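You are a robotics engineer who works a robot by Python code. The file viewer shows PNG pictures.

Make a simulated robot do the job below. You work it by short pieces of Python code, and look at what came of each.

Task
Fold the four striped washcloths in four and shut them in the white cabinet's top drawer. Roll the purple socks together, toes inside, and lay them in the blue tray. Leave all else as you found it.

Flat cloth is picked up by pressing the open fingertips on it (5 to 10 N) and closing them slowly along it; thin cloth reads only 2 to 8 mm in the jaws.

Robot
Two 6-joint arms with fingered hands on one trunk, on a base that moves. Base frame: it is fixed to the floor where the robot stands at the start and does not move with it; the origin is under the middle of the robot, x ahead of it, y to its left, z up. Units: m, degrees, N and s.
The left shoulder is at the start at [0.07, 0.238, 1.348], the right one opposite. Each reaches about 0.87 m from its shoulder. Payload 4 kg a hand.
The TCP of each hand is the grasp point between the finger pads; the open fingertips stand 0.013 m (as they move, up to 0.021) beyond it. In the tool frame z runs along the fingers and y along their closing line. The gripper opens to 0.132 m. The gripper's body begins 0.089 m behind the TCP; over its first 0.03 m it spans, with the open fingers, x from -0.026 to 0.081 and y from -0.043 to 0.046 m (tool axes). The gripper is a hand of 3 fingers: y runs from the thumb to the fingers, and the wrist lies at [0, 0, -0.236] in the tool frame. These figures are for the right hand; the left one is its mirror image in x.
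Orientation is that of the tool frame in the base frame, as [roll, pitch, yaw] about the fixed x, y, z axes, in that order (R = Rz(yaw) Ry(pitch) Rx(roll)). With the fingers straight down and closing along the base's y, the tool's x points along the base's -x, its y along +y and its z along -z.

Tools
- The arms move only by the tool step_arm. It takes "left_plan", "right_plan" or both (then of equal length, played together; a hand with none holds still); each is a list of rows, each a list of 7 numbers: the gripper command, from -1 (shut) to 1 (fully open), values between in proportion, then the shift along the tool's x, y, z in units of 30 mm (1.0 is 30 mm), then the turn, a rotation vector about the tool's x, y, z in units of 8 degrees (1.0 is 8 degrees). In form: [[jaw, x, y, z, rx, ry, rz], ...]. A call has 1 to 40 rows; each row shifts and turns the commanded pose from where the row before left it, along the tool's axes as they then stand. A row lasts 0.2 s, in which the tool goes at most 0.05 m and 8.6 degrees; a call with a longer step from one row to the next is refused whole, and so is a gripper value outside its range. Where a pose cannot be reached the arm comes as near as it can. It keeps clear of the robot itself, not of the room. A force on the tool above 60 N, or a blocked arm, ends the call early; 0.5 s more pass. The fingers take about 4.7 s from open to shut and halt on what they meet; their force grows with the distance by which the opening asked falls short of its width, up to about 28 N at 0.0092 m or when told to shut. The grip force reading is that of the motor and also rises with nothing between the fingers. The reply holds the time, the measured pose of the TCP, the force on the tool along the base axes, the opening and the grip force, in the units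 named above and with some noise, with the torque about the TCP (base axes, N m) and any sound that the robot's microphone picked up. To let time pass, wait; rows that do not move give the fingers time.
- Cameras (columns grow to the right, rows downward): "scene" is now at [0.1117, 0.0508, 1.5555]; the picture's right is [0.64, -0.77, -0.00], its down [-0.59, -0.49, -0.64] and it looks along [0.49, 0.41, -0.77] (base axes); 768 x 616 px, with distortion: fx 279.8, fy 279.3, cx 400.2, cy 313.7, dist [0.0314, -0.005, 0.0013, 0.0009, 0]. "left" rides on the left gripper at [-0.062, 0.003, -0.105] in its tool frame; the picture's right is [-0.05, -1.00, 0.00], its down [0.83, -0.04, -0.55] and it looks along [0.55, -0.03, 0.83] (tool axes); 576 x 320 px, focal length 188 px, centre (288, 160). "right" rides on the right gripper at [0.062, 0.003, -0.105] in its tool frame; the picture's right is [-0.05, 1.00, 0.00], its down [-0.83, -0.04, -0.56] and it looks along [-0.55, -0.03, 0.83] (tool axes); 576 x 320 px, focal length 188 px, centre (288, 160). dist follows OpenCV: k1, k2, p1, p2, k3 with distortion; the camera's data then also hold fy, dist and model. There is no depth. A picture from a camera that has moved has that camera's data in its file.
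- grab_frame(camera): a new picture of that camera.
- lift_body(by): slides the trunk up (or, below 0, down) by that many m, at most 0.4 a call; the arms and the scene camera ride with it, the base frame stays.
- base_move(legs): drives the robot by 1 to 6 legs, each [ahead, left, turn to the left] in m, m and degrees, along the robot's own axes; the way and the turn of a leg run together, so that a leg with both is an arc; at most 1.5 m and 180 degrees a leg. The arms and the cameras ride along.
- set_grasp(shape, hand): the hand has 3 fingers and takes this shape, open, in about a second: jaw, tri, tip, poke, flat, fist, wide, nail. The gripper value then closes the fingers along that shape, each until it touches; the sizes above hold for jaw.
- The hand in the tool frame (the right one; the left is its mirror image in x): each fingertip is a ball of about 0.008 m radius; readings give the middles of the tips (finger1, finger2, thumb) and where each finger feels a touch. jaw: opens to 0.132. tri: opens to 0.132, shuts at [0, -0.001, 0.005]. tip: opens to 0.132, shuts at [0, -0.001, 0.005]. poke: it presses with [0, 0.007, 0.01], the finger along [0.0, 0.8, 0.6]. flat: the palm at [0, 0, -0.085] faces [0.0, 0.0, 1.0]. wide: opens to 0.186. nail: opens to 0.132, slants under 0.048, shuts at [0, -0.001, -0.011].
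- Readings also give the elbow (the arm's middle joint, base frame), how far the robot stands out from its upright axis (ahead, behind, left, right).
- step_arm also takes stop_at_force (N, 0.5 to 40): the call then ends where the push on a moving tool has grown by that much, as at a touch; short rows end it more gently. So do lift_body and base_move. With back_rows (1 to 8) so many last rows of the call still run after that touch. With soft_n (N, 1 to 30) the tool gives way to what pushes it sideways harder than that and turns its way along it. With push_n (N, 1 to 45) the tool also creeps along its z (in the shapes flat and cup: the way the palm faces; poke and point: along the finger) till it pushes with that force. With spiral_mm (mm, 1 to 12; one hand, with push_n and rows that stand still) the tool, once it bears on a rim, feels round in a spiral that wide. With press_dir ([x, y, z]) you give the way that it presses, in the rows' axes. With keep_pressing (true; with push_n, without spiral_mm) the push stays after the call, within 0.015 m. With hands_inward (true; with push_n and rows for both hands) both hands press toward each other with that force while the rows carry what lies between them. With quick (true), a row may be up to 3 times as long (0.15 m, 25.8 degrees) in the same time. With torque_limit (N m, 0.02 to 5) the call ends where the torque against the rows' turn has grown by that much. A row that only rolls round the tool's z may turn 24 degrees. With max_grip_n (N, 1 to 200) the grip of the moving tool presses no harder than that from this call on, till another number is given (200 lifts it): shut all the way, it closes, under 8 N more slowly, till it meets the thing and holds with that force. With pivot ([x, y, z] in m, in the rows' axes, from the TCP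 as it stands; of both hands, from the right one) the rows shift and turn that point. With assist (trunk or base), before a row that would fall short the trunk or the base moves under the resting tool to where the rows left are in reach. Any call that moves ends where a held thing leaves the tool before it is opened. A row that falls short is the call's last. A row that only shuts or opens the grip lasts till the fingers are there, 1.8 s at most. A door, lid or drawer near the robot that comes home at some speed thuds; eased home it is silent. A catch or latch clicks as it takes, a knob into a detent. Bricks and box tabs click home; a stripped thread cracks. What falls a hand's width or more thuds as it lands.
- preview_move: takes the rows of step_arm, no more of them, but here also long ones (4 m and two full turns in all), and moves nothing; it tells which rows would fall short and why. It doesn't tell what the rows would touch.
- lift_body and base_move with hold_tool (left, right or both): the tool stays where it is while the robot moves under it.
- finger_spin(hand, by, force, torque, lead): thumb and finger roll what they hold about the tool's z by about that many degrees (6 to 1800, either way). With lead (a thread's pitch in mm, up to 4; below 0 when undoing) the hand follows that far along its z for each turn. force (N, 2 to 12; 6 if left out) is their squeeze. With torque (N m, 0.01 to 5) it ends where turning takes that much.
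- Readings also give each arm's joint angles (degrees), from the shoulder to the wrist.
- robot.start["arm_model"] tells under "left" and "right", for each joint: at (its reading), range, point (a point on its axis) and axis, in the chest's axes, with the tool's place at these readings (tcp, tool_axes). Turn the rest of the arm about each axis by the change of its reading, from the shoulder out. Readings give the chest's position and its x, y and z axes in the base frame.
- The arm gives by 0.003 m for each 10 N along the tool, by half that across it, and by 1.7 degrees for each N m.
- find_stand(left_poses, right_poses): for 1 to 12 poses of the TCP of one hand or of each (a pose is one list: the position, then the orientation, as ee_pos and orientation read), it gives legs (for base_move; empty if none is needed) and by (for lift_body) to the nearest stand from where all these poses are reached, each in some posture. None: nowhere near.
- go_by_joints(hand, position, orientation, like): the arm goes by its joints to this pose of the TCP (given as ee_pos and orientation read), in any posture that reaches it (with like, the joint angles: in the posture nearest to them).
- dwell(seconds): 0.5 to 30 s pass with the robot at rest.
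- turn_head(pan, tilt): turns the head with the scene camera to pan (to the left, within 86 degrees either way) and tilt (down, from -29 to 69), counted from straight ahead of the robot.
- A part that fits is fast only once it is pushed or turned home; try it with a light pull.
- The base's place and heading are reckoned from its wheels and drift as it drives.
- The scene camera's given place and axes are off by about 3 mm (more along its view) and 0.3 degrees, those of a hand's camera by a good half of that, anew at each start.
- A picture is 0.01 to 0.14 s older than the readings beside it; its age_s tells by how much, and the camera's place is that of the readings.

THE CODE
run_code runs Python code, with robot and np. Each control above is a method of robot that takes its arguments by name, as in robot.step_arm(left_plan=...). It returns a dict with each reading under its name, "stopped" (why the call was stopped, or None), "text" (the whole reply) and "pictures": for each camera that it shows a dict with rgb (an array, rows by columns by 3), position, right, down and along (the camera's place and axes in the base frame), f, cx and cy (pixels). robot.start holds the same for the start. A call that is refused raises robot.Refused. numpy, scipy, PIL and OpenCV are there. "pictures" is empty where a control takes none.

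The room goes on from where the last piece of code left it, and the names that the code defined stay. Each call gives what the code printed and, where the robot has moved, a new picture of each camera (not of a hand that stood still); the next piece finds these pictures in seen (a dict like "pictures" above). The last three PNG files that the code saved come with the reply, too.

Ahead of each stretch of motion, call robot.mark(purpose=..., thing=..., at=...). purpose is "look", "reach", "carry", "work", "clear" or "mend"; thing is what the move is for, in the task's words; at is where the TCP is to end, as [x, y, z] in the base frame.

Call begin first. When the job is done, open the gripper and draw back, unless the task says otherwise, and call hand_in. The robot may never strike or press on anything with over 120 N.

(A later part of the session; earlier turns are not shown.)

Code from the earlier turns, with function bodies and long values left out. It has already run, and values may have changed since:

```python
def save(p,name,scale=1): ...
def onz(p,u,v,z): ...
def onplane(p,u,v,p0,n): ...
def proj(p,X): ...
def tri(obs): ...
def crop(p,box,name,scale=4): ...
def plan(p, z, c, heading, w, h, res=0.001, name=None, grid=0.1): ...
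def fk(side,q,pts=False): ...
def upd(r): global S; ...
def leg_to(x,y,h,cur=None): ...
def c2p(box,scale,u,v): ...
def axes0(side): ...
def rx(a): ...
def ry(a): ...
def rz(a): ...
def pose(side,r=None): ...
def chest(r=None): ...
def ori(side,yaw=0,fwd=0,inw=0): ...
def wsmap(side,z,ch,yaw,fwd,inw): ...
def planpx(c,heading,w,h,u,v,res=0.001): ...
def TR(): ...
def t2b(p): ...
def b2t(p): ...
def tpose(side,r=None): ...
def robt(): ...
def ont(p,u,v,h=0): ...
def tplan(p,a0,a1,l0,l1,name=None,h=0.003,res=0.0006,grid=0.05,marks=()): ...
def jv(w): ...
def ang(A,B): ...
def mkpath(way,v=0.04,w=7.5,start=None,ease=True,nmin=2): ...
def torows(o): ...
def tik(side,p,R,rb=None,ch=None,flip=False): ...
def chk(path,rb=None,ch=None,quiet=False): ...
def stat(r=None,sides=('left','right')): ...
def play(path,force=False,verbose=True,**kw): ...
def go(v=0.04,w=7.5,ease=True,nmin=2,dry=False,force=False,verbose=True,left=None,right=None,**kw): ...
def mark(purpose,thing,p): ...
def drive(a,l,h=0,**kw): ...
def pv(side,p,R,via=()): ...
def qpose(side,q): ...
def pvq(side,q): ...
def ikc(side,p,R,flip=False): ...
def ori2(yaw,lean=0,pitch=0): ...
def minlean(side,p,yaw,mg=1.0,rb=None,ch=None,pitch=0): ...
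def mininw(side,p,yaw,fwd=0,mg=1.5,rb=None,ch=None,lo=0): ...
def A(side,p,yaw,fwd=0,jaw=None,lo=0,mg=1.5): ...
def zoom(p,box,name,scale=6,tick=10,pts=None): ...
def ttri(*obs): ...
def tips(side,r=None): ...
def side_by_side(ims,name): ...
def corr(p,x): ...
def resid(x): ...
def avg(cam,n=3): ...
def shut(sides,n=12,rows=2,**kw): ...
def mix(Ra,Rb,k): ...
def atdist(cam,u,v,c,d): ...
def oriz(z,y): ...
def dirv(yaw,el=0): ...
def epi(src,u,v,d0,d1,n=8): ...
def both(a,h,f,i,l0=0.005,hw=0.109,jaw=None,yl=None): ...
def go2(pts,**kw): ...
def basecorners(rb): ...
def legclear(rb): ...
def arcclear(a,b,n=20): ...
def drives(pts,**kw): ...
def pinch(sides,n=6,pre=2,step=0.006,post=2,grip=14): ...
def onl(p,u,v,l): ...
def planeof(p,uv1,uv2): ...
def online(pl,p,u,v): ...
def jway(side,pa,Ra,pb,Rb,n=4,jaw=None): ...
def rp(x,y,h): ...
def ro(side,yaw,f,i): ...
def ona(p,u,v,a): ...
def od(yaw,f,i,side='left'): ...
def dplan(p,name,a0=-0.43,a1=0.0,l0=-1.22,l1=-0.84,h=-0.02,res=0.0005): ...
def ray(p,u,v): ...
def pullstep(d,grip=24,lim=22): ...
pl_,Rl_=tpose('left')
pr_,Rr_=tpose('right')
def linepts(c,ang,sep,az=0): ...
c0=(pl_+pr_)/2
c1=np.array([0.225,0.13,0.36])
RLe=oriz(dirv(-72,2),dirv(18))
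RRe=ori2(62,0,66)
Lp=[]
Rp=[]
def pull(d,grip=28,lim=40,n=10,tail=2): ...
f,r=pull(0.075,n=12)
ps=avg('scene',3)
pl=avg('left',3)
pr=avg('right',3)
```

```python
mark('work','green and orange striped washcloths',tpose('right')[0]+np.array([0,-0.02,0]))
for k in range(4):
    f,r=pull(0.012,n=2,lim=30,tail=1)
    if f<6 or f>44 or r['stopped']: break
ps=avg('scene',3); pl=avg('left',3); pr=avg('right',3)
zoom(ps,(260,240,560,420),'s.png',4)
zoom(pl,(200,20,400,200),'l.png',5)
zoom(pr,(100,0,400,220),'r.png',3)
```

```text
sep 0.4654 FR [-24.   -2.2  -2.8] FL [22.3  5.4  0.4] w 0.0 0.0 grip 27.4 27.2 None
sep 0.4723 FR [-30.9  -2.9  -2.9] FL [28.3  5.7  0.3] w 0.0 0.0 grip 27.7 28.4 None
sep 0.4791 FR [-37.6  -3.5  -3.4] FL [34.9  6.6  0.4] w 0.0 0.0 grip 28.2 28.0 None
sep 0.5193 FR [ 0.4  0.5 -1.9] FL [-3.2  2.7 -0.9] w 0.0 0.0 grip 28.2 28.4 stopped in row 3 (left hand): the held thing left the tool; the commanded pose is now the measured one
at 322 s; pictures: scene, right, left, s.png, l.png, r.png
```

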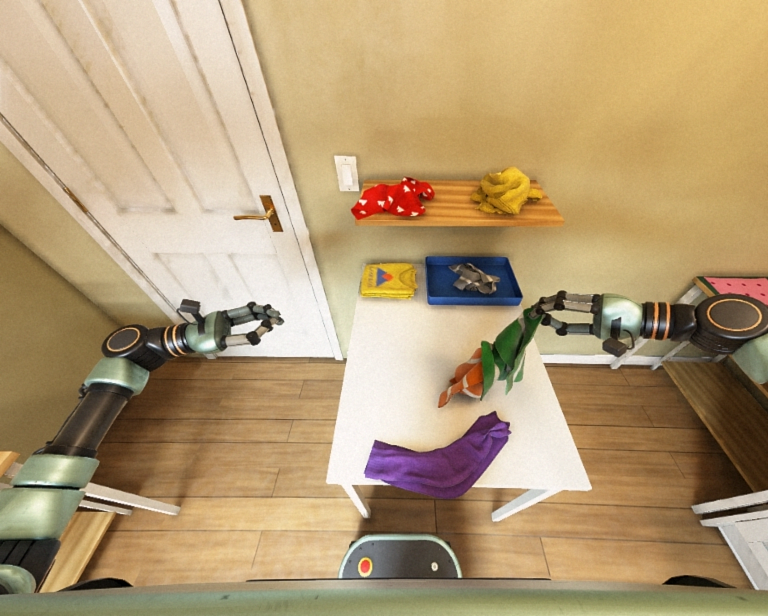

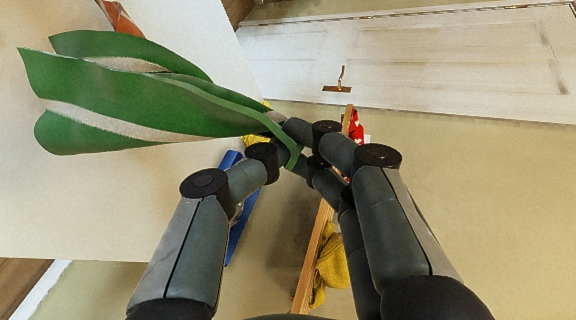

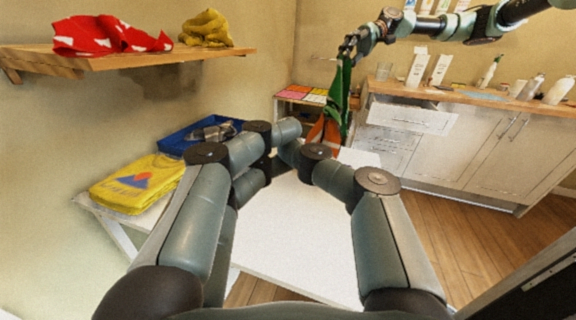

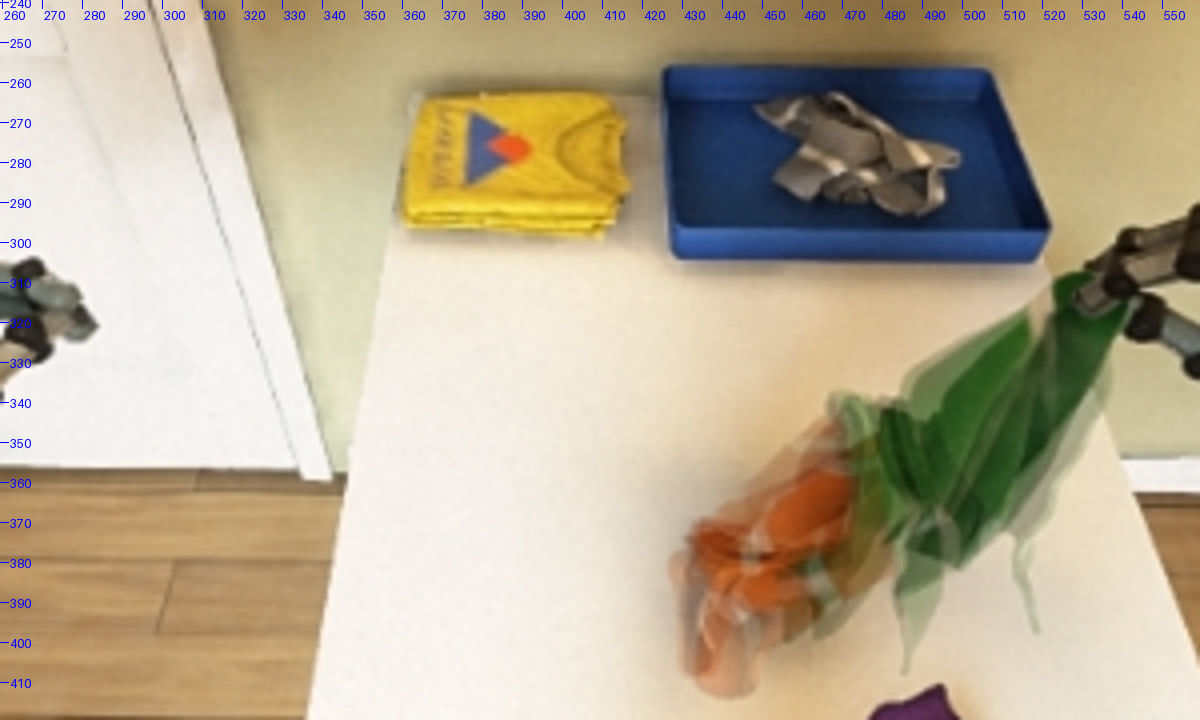

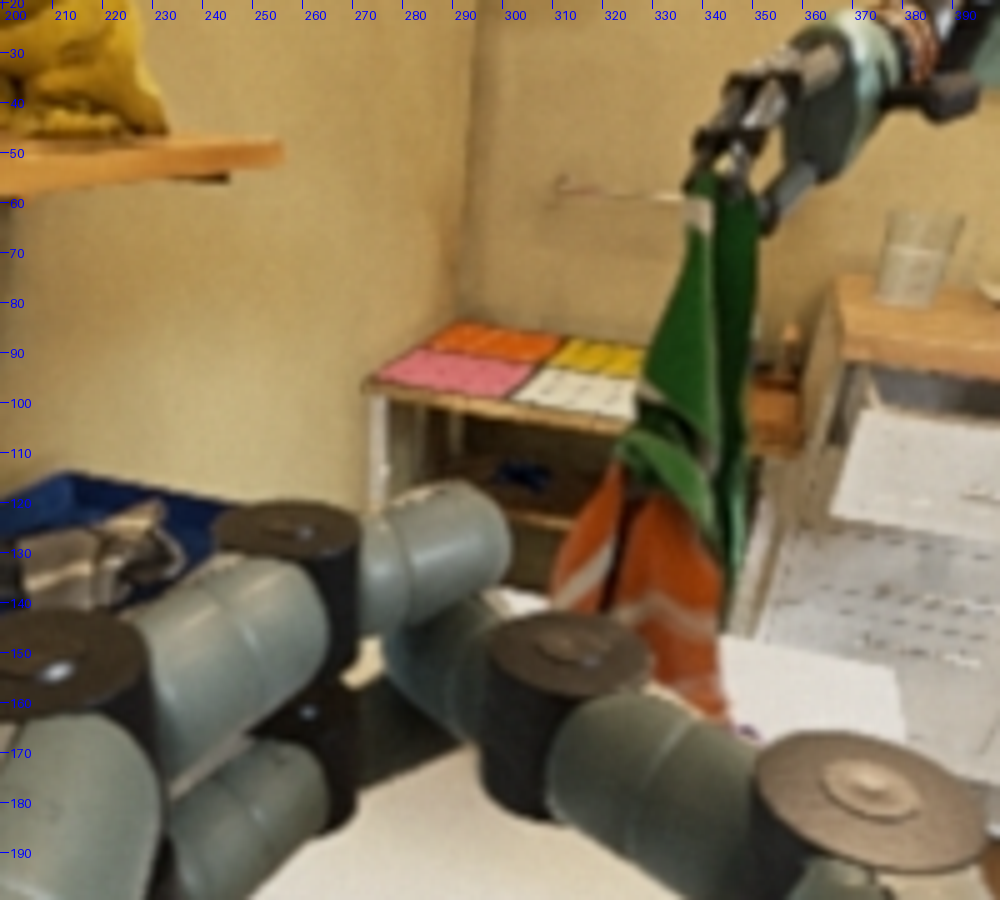

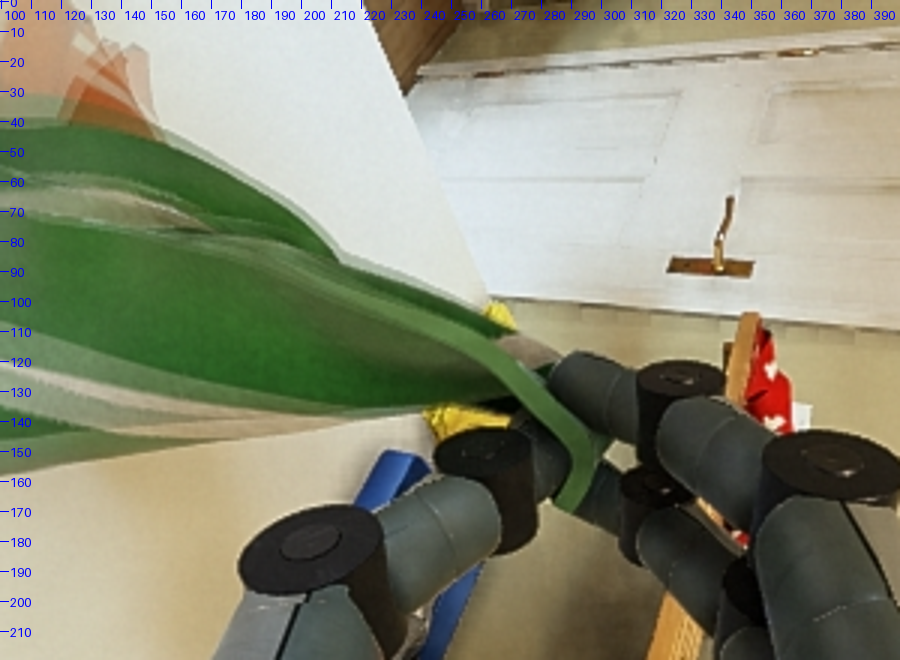

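```python
upd(robot.dwell(1.5))
ps=avg('scene',4); pl=avg('left',4); pr=avg('right',4)
zoom(ps,(420,290,560,430),'s.png',7)
zoom(pl,(280,40,380,180),'l.png',8)
zoom(pr,(0,0,320,220),'r.png',3)
```

```text
Traceback (most recent call last):
  File "code135", line 1, in <module>
    upd(robot.dwell(1.5))
        ~~~~~~~~~~~^^^^^
TypeError: Robot.__getattr__.<locals>.call() takes 0 positional arguments but 1 was given
at 322 s; pictures: none, as the robot has not moved
```

```python
upd(robot.dwell(seconds=1.0))
ps=avg('scene',4); pl=avg('left',4); pr=avg('right',4)
zoom(ps,(420,290,560,430),'s.png',7)
zoom(pl,(280,40,380,180),'l.png',8)
zoom(pr,(0,0,320,220),'r.png',3)
```

```text
at 326 s; pictures: scene, left, s.png, l.png, r.png
```

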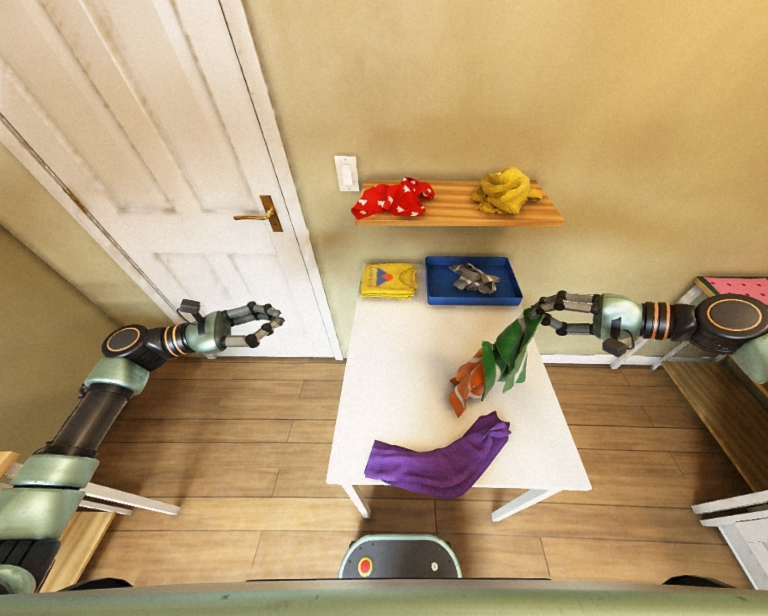

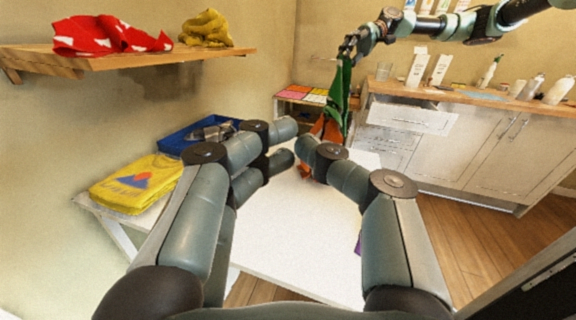

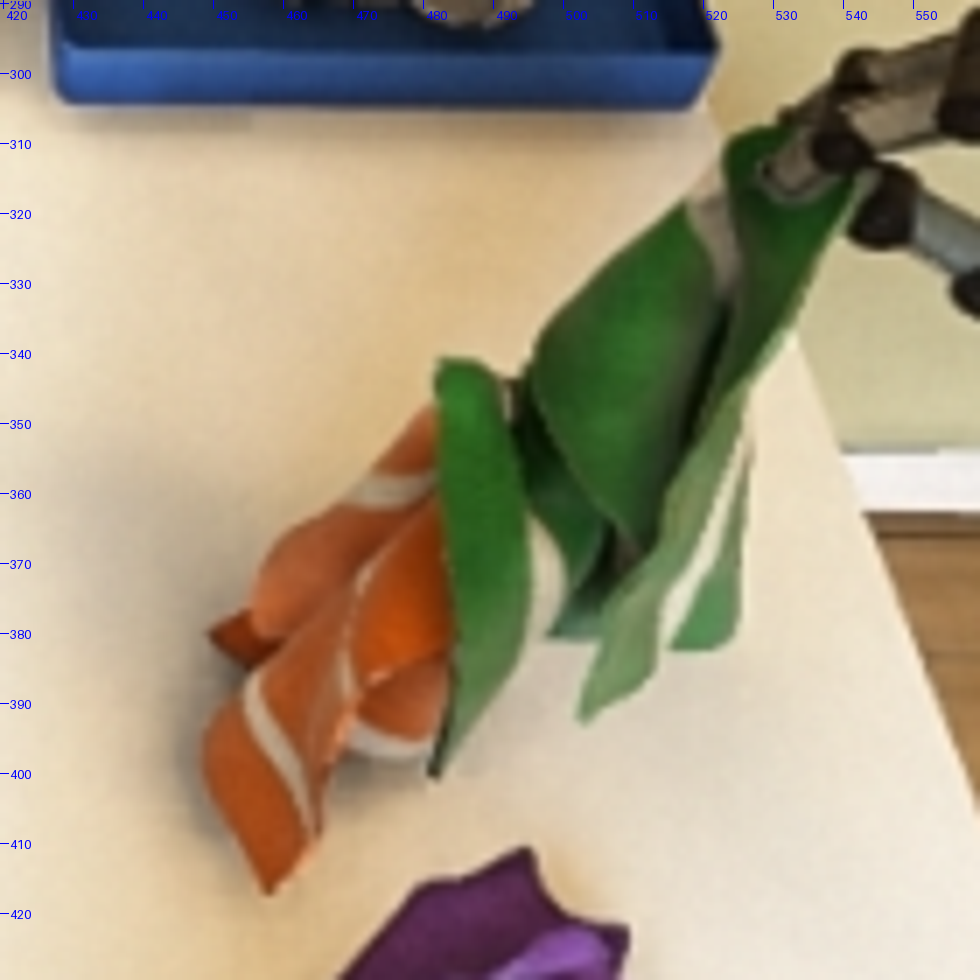

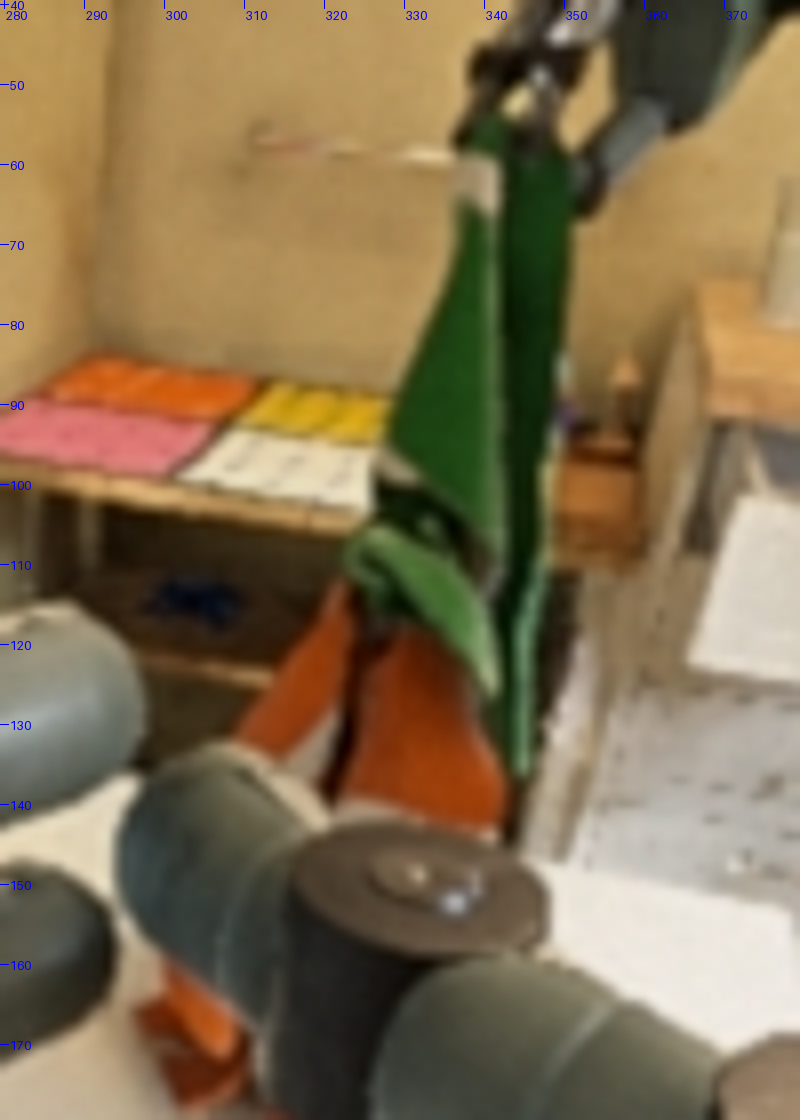

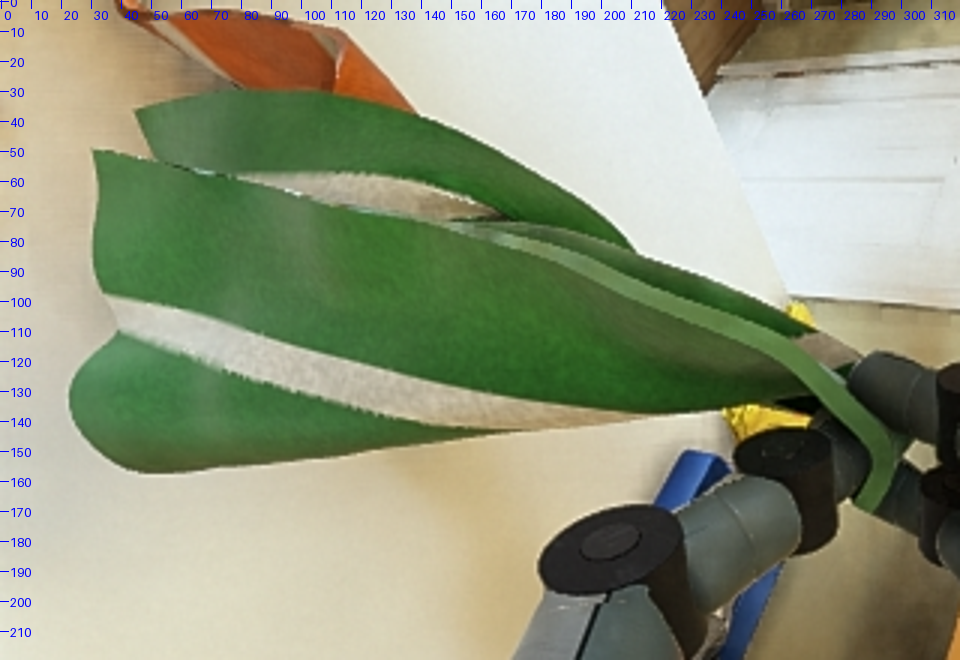

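```python
K=ttri((ps,483,343),(pl,324,107)); print(K)
print('P3',ttri((ps,481.5,400),(pr,45,37)),'P2',ttri((ps,503,392.5),(pr,31,50)))
print(tpose('right')[0],tpose('left')[0])
stat()
```

```text
(array([ 0.2499, -0.0563,  0.2467]), array([1.7, 1.4]))
P3 (array([ 0.1804, -0.0762,  0.0823]), array([0.8, 3.2])) P2 (array([ 0.1719, -0.1125,  0.1447]), array([0.7, 3.1]))
[ 0.229  -0.1305  0.3698] [0.2244 0.3877 0.3496]
left p [0.2244 0.3877 0.3496] F [ 3.1  2.9 -1. ] w 0.0031 grip 27.2 tip h [0.3533 0.3302 0.3421]
right p [ 0.229  -0.1305  0.3698] F [ 0.6 -0.6 -1.5] w 0.0 grip 28.2 tip h [0.3641 0.362  0.357 ]
t 326.2 chest 1.345 stopped None ['left_mean force: [-3.23, 2.74, -1.07]', 'right_mean force: [0.47, 0.54, -1.49]']
at 326 s; pictures: none, as the robot has not moved
```

```python
tr=(0.235,0.06,0.47); RRe=ori2(62,0,66)
tl=(0.275,0.26,0.345); RLe=oriz(dirv(-90,2),dirv(0))
go(right=[(tr,RRe,None)],left=[(tl,RLe,0.085)],v=0.025,dry=True)
mark('mend','green and orange striped washcloths',tl)
go(right=[(tr,RRe,None)],left=[(tl,RLe,0.085)],v=0.022,max_grip_n=16)
upd(robot.dwell(seconds=0.6))
ps=avg('scene',4); pl=avg('left',4); pr=avg('right',4)
zoom(ps,(360,230,500,410),'s.png',6)
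zoom(pl,(180,0,400,220),'l.png',5)
zoom(pr,(0,0,320,220),'r.png',3)
```

```text
left rows 16 min margin 19.1 at row 16 [ 29.  15.   0.  70. 106. -96.  10.] end q [ 29.  15.   0.  70. 106. -96.  10.] max joint step 2 min elbow h 0.31
right rows 16 min margin 17.7 at row 16 [ 27.  11.   0. 126.  63. -94. -20.] end q [ 27.  11.   0. 126.  63. -94. -20.] max joint step 5 min elbow h 0.30
left rows 16 min margin 19.1 at row 16 [ 29.  15.   0.  70. 106. -96.  10.] end q [ 29.  15.   0.  70. 106. -96.  10.] max joint step 2 min elbow h 0.31
right rows 16 min margin 17.7 at row 16 [ 27.  11.   0. 126.  63. -94. -20.] end q [ 27.  11.   0. 126.  63. -94. -20.] max joint step 5 min elbow h 0.30
left err mm [-0.   0.6 -0.6] deg 0.3
right err mm [0.2 0.2 0.7] deg 0.2
left p [0.275  0.2606 0.3444] F [ 3.2  3.4 -1.6] w 0.0823 grip 0.1 tip h [0.3493 0.3248 0.3366]
right p [0.2352 0.0602 0.4707] F [ 0.7 -0.6 -1.5] w 0.0 grip 15.6 tip h [0.4651 0.4627 0.4579]
t 329.9 chest 1.345 stopped None ["left joints allow a turn about the tool's z of: [180.0, -160.0]", "right joints allow a turn about the tool's z of: [190.0, -150.0]"]
at 332 s; pictures: scene, right, left, s.png, l.png, r.png
```

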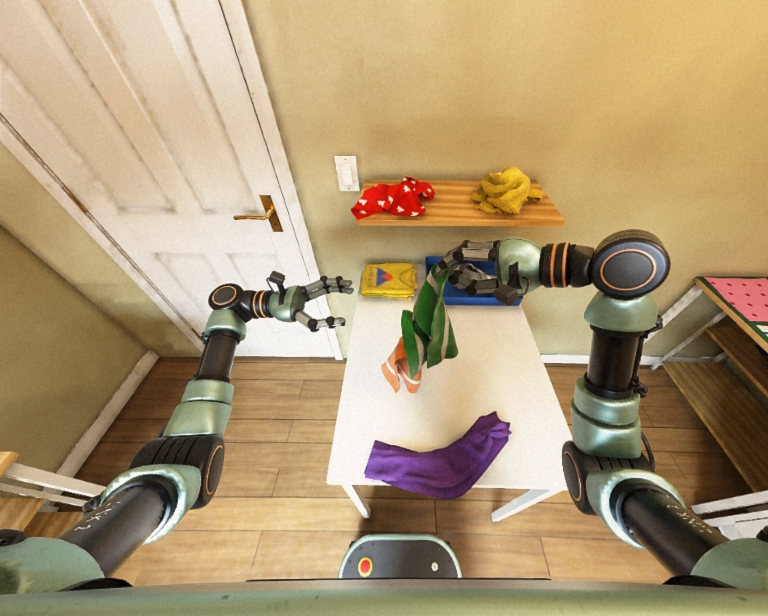

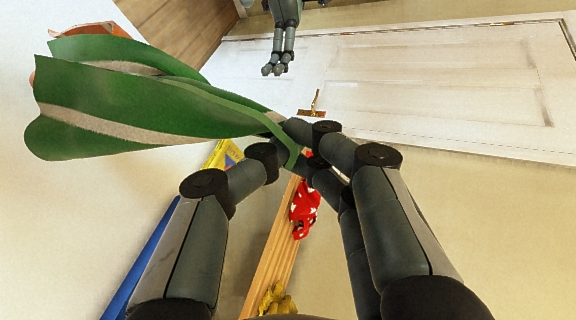

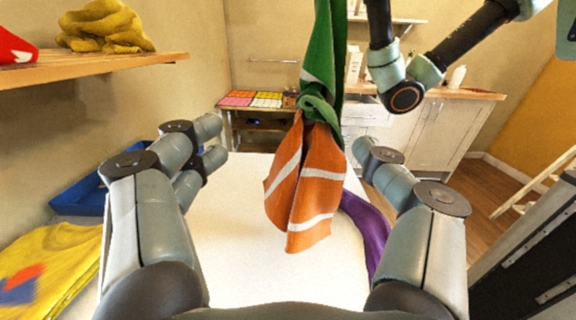

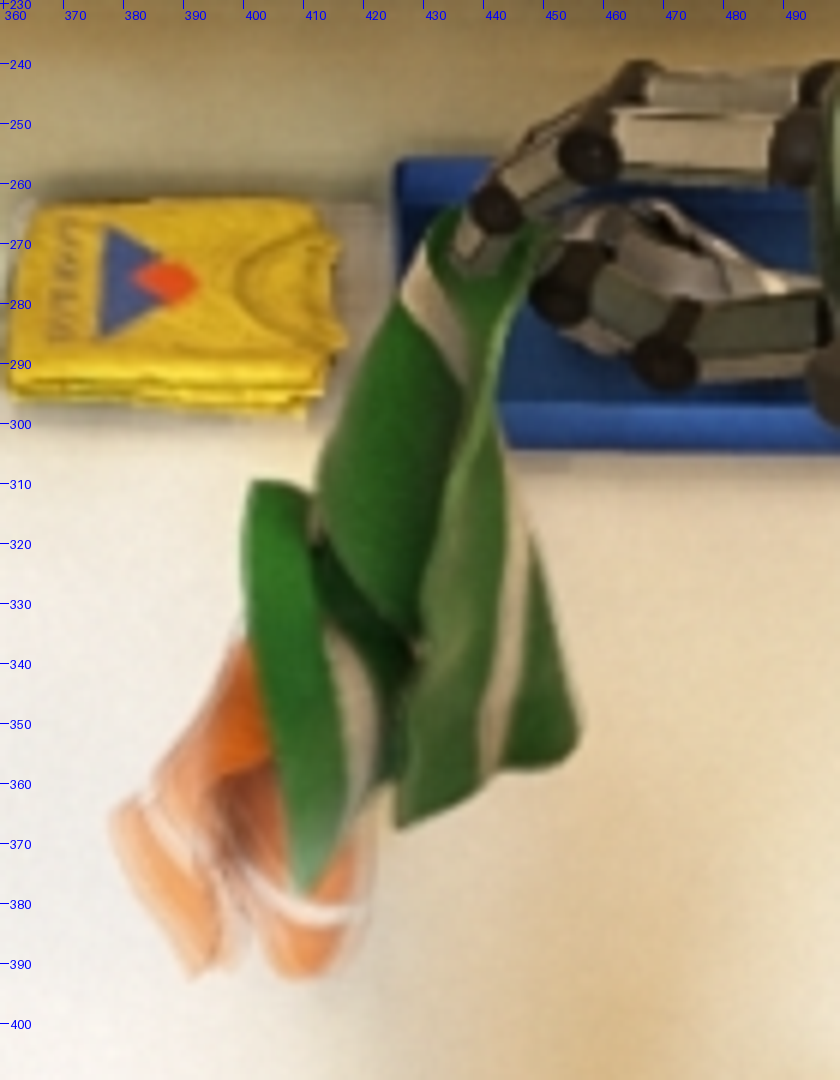

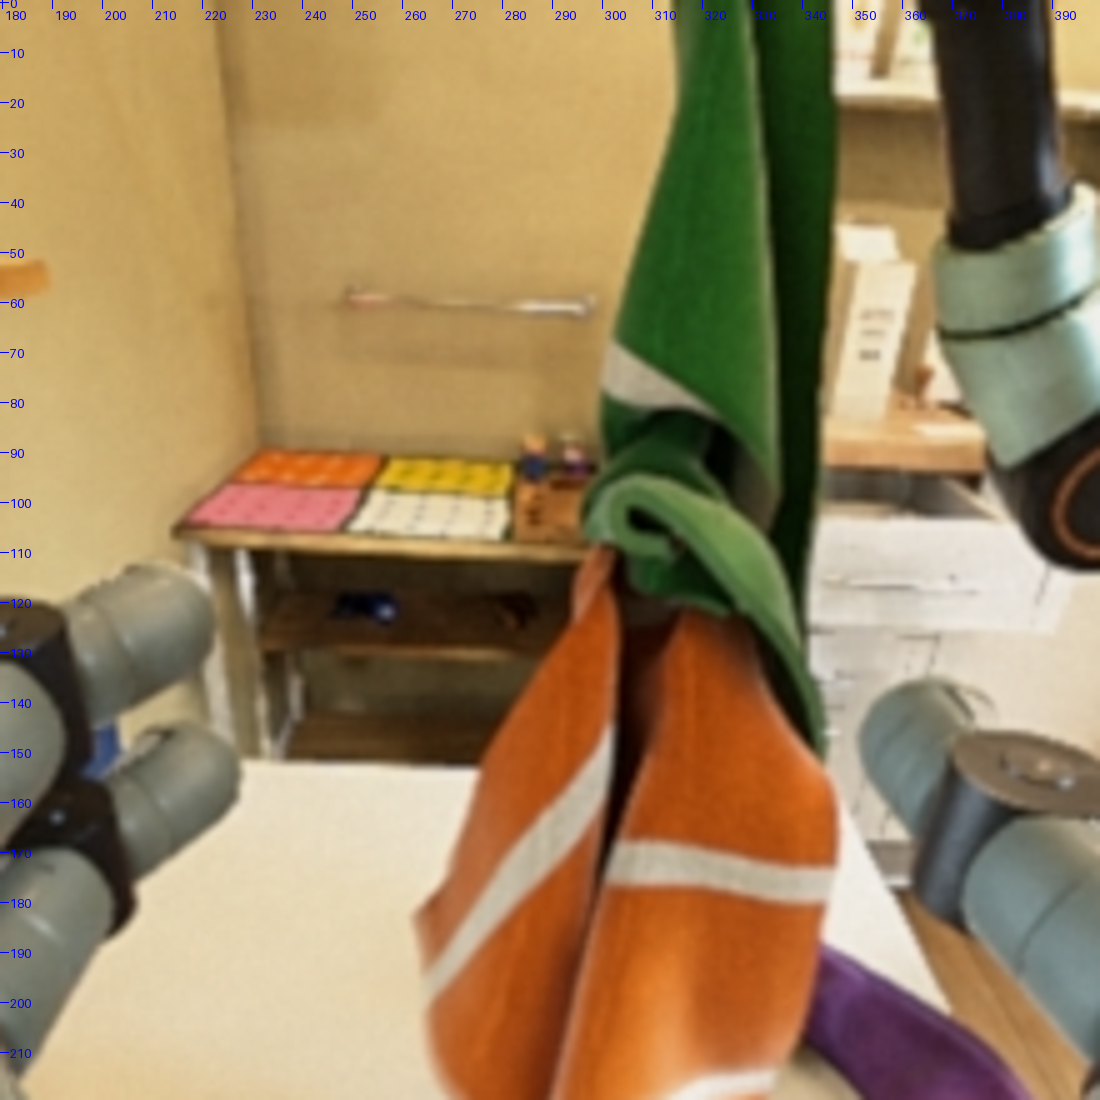

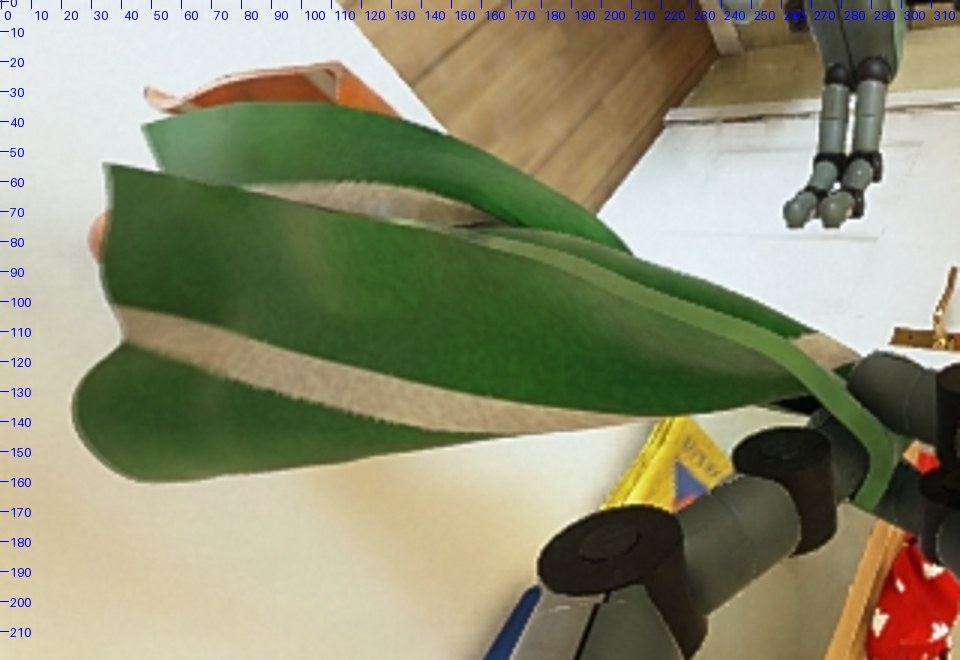

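```python
pl=avg('left',8); ps=avg('scene',6)
from PIL import Image, ImageFilter
def bright(p,box,name,scale=10,gamma=0.55):
    q=dict(p); q['rgb']=(255*(p['rgb']/255.0)**gamma).astype(np.uint8)
    zoom(q,box,name,scale,5)
bright(pl,(280,60,355,150),'l.png',12)
bright(ps,(385,295,440,360),'s.png',16)
print(ttri((ps,401.5,310),(pl,306,96)))
```

```text
(array([0.2532, 0.1353, 0.3491]), array([0.3, 0.6]))
at 332 s; pictures: l.png, s.png
```

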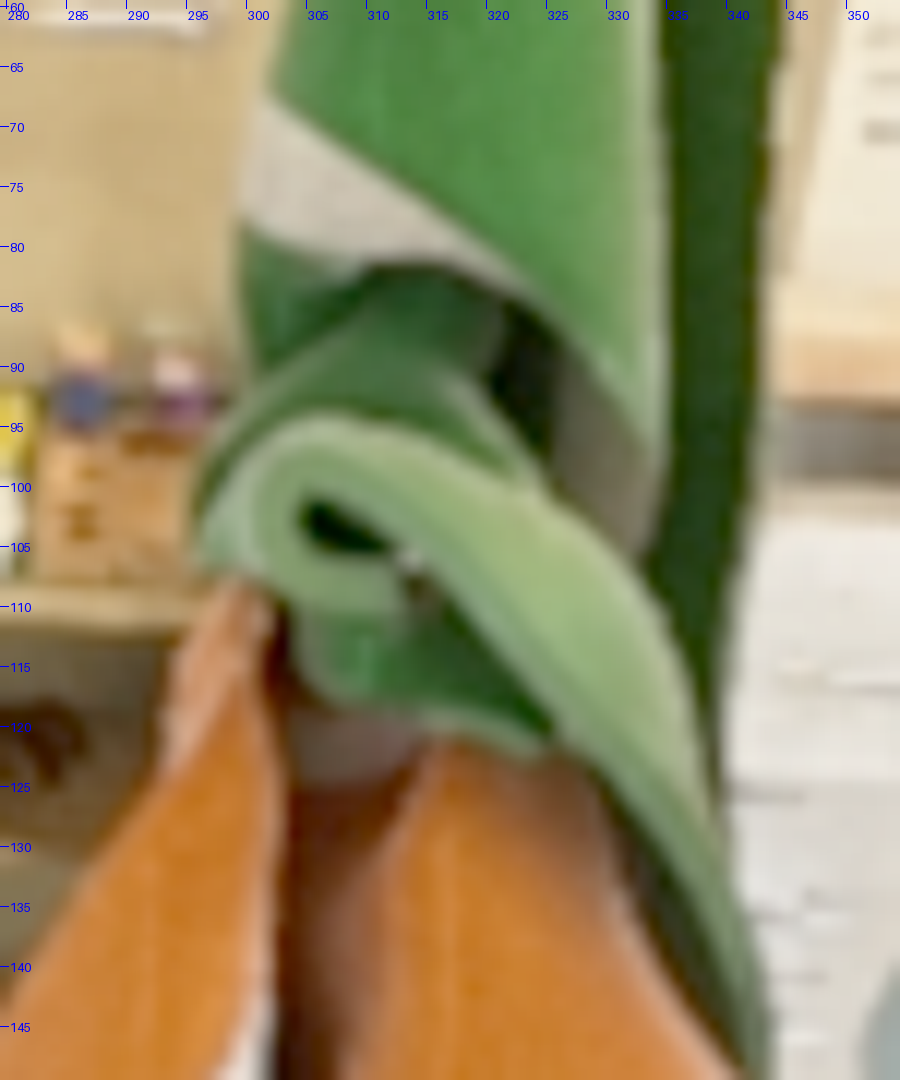

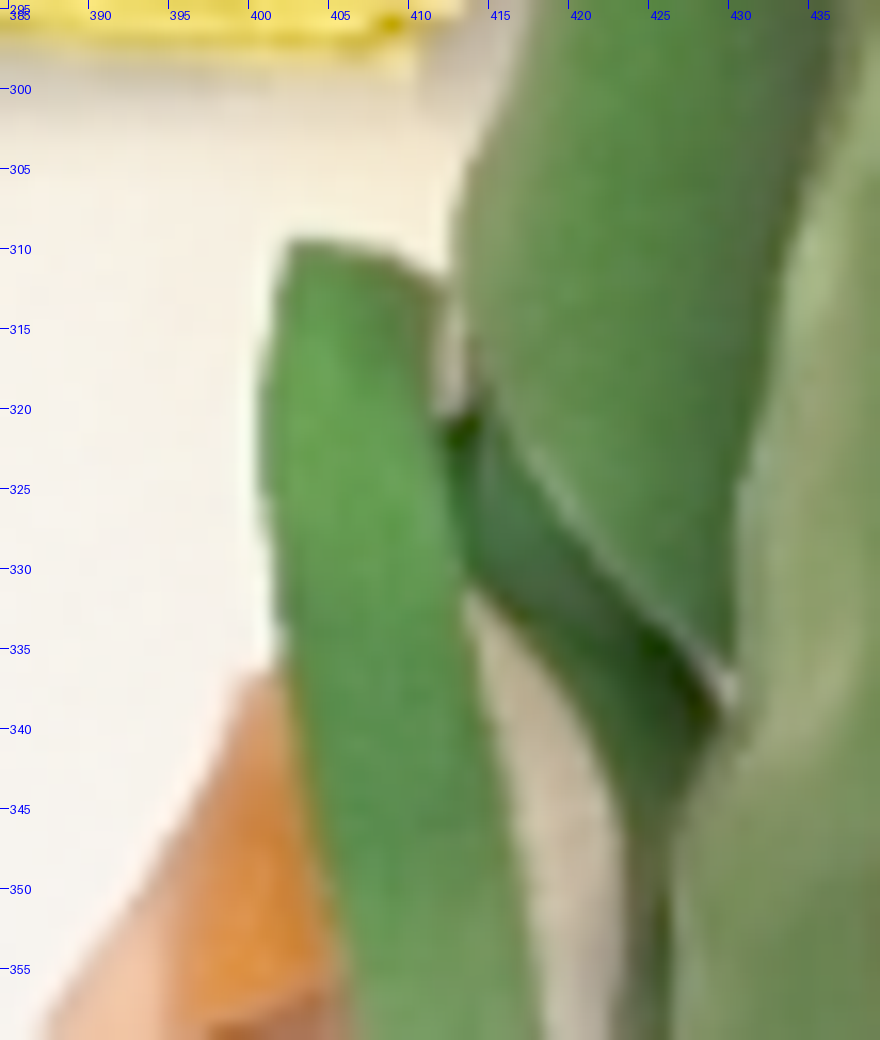

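```python
RLf=oriz(dirv(-88,0),(0,0,-1))
tl=(0.36,0.12,0.335)
print(tik('left',tl,RLf)[:2])
go(left=[((0.33,0.20,0.34),mix(RLe,RLf,0.6),0.1),(tl,RLf,0.11)],v=0.025,dry=True)
mark('look','green and orange striped washcloths',tl)
go(left=[((0.33,0.20,0.34),mix(RLe,RLf,0.6),0.1),(tl,RLf,0.11)],v=0.025)
pl=avg('left',8)
save(pl,'l0.png',2)
print(proj(pl,t2b((0.255,0.115,0.33))))
```

```text
(array([ 45.7472,  -2.1867,   0.    ,  43.9057,  88.4889, -87.4247,  89.6736]), np.float64(14.986299097393161))
left rows 15 min margin 15.0 at row 15 [ 46.  -2.   0.  44.  88. -87.  90.] end q [ 46.  -2.   0.  44.  88. -87.  90.] max joint step 6 min elbow h 0.31
left rows 15 min margin 15.0 at row 15 [ 46.  -2.   0.  44.  88. -87.  90.] end q [ 46.  -2.   0.  44.  88. -87.  90.] max joint step 6 min elbow h 0.31
left err mm [0.1 0.4 0.4] deg 0.2
left p [0.3601 0.1204 0.3354] F [ 3.1  2.9 -1.2] w 0.1095 grip 0.1 tip h [0.2649 0.2645 0.3917]
t 336.4 chest 1.345 stopped None ["left joints allow a turn about the tool's z of: [260.0, -80.0]"]
[[277.2032 243.0019]]
at 336 s; pictures: scene, left, l0.png
```

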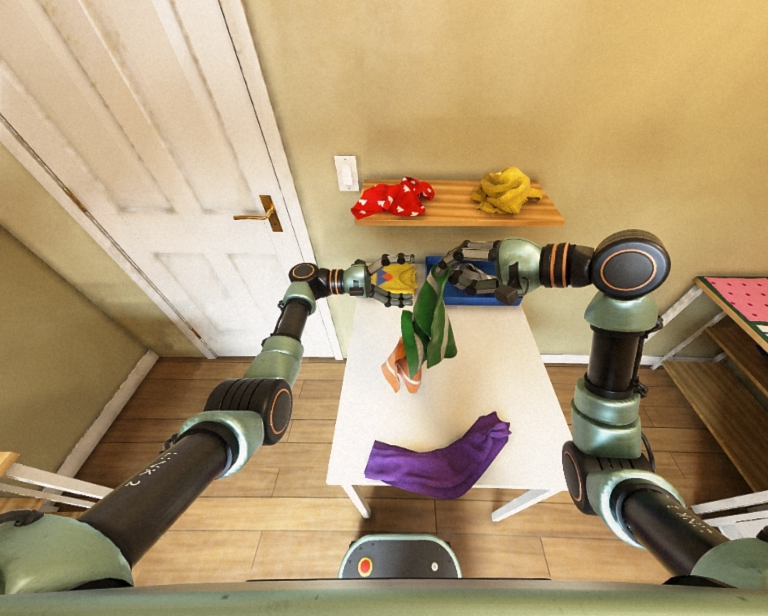

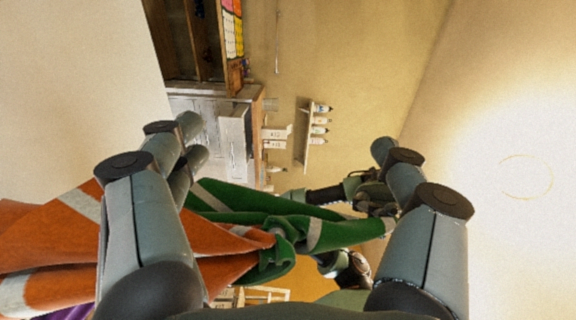

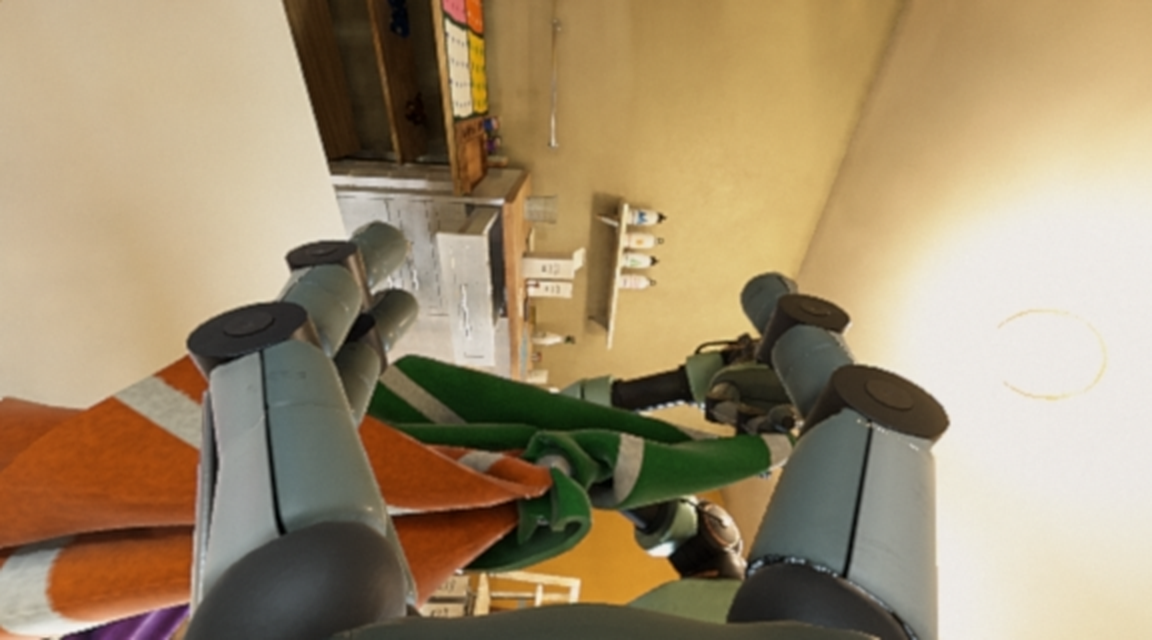

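```python
pl=avg('left',12)
def upright(p,box,name,scale=9,gamma=0.55,rot=90):
    im=Image.fromarray((255*(p['rgb']/255.0)**gamma).astype(np.uint8)).crop(box)
    im=im.resize((im.width*scale,im.height*scale),Image.LANCZOS).filter(ImageFilter.UnsharpMask(radius=scale*1.2,percent=120,threshold=0))
    im.rotate(rot,expand=True).save(name)
upright(pl,(215,195,345,300),'l.png')
```

```text
at 336 s; pictures: l.png
```

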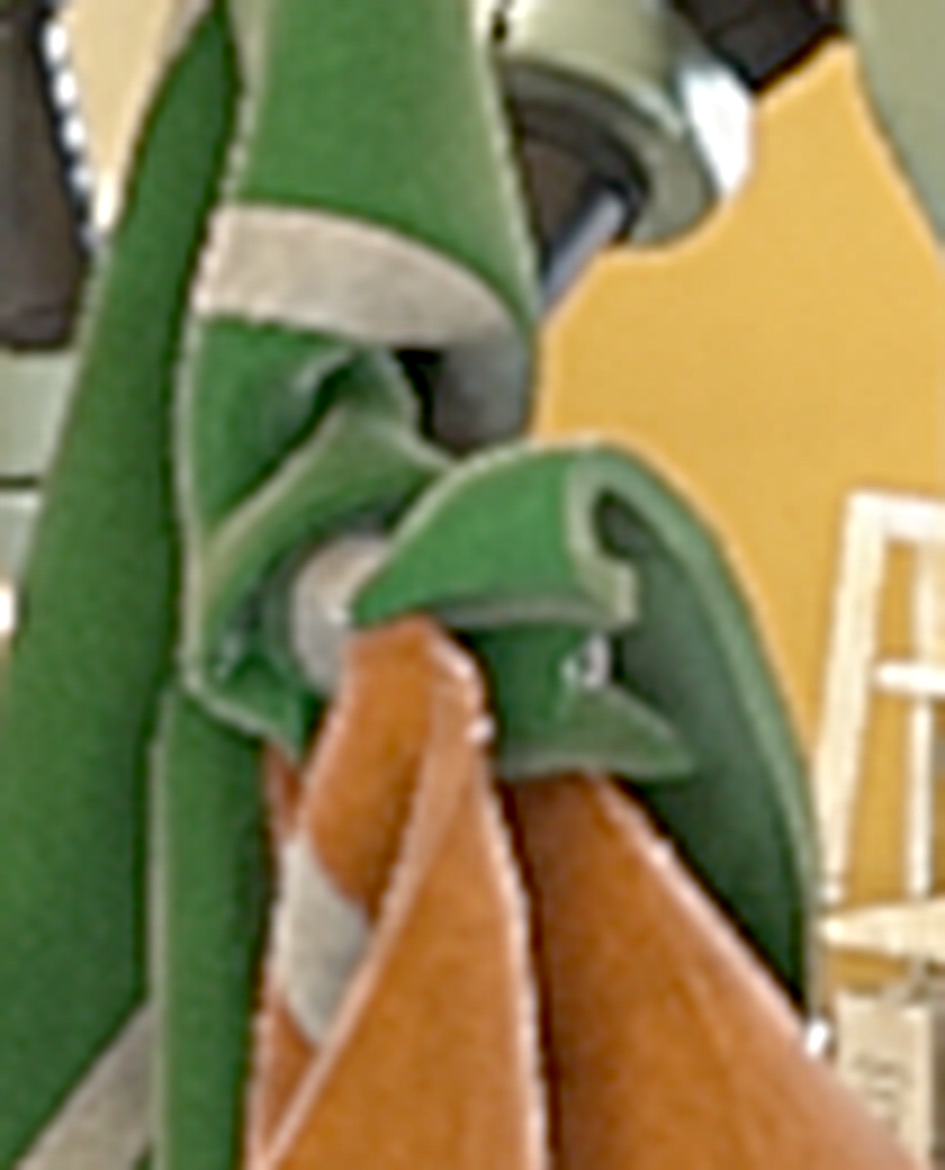

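```python
ps=avg('scene',6); pr=avg('right',6)
zoom(ps,(370,300,470,400),'s.png',10,5)
zoom(pr,(10,10,210,130),'r.png',5,10)
P3=ttri((ps,409.5,380.5),(pr,48,41)); print(P3)
print(ttri((ps,415.5,370),(pr,54,58)))
for v in (370,360,350,340): 
    pass
```

```text
(array([0.1836, 0.1139, 0.1765]), array([0.2, 0.7]))
(array([0.1936, 0.098 , 0.2034]), array([1.7, 5.7]))
at 336 s; pictures: s.png, r.png
```

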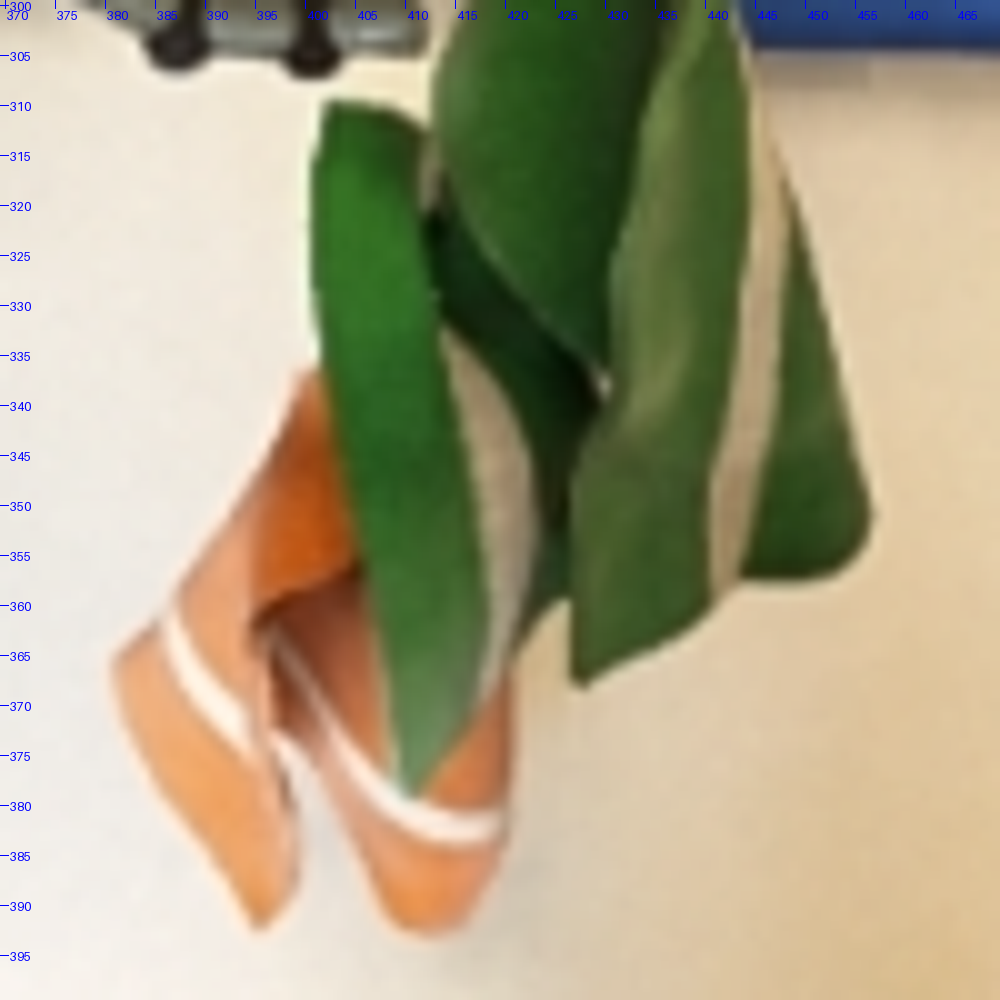

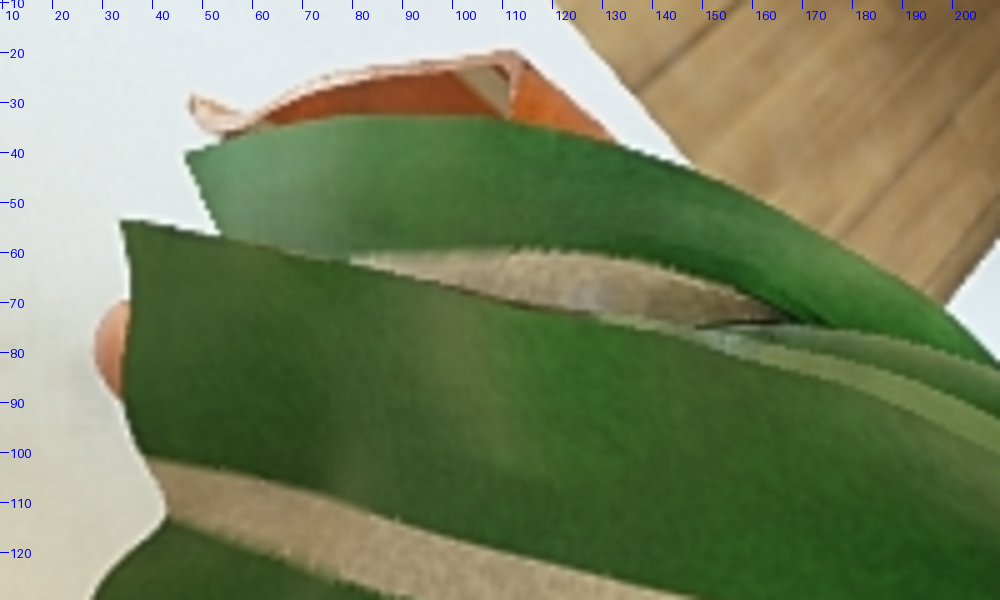

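```python
RL=oriz(dirv(-68,0),dirv(22))
G=np.array([0.19,0.103,0.205])
pre=G-RL[:,2]*0.075
print(tik('left',G,RL)[:2])
pts=[((0.335,0.215,0.325),mix(RLf,RL,0.2),0.085),((0.245,0.245,0.26),mix(RLf,RL,0.7),0.055),(pre,RL,0.036)]
go(left=pts,v=0.03,dry=True)
mark('reach','green striped washcloth',G)
go(left=pts,v=0.03)
ps=avg('scene',4); pl=avg('left',4); pr=avg('right',4)
zoom(ps,(350,300,470,420),'s.png',8,5)
zoom(pl,(200,20,400,220),'l.png',5)
zoom(pr,(0,0,210,130),'r.png',4,10)
```

```text
(array([ -5.2326,  -8.773 ,   0.    ,  92.4126,  82.3247, -69.395 ,  -3.0429]), np.float64(0.5269728661478439))
left rows 17 min margin 12.8 at row 17 [-10.   3.   0.  98.  94. -69.  -3.] end q [-10.   3.   0.  98.  94. -69.  -3.] max joint step 8 min elbow h 0.25
left rows 17 min margin 12.8 at row 17 [-10.   3.   0.  98.  94. -69.  -3.] end q [-10.   3.   0.  98.  94. -69.  -3.] max joint step 8 min elbow h 0.25
left err mm [-1.8  0.2  0.4] deg 0.2
left p [0.1601 0.1727 0.2054] F [ 2.6  3.  -0.6] w 0.035 grip 0.1 tip h [0.2093 0.1848 0.1979]
t 340.3 chest 1.345 stopped None ["left joints allow a turn about the tool's z of: [170.0, -170.0]"]
at 340 s; pictures: scene, left, s.png, l.png, r.png
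```

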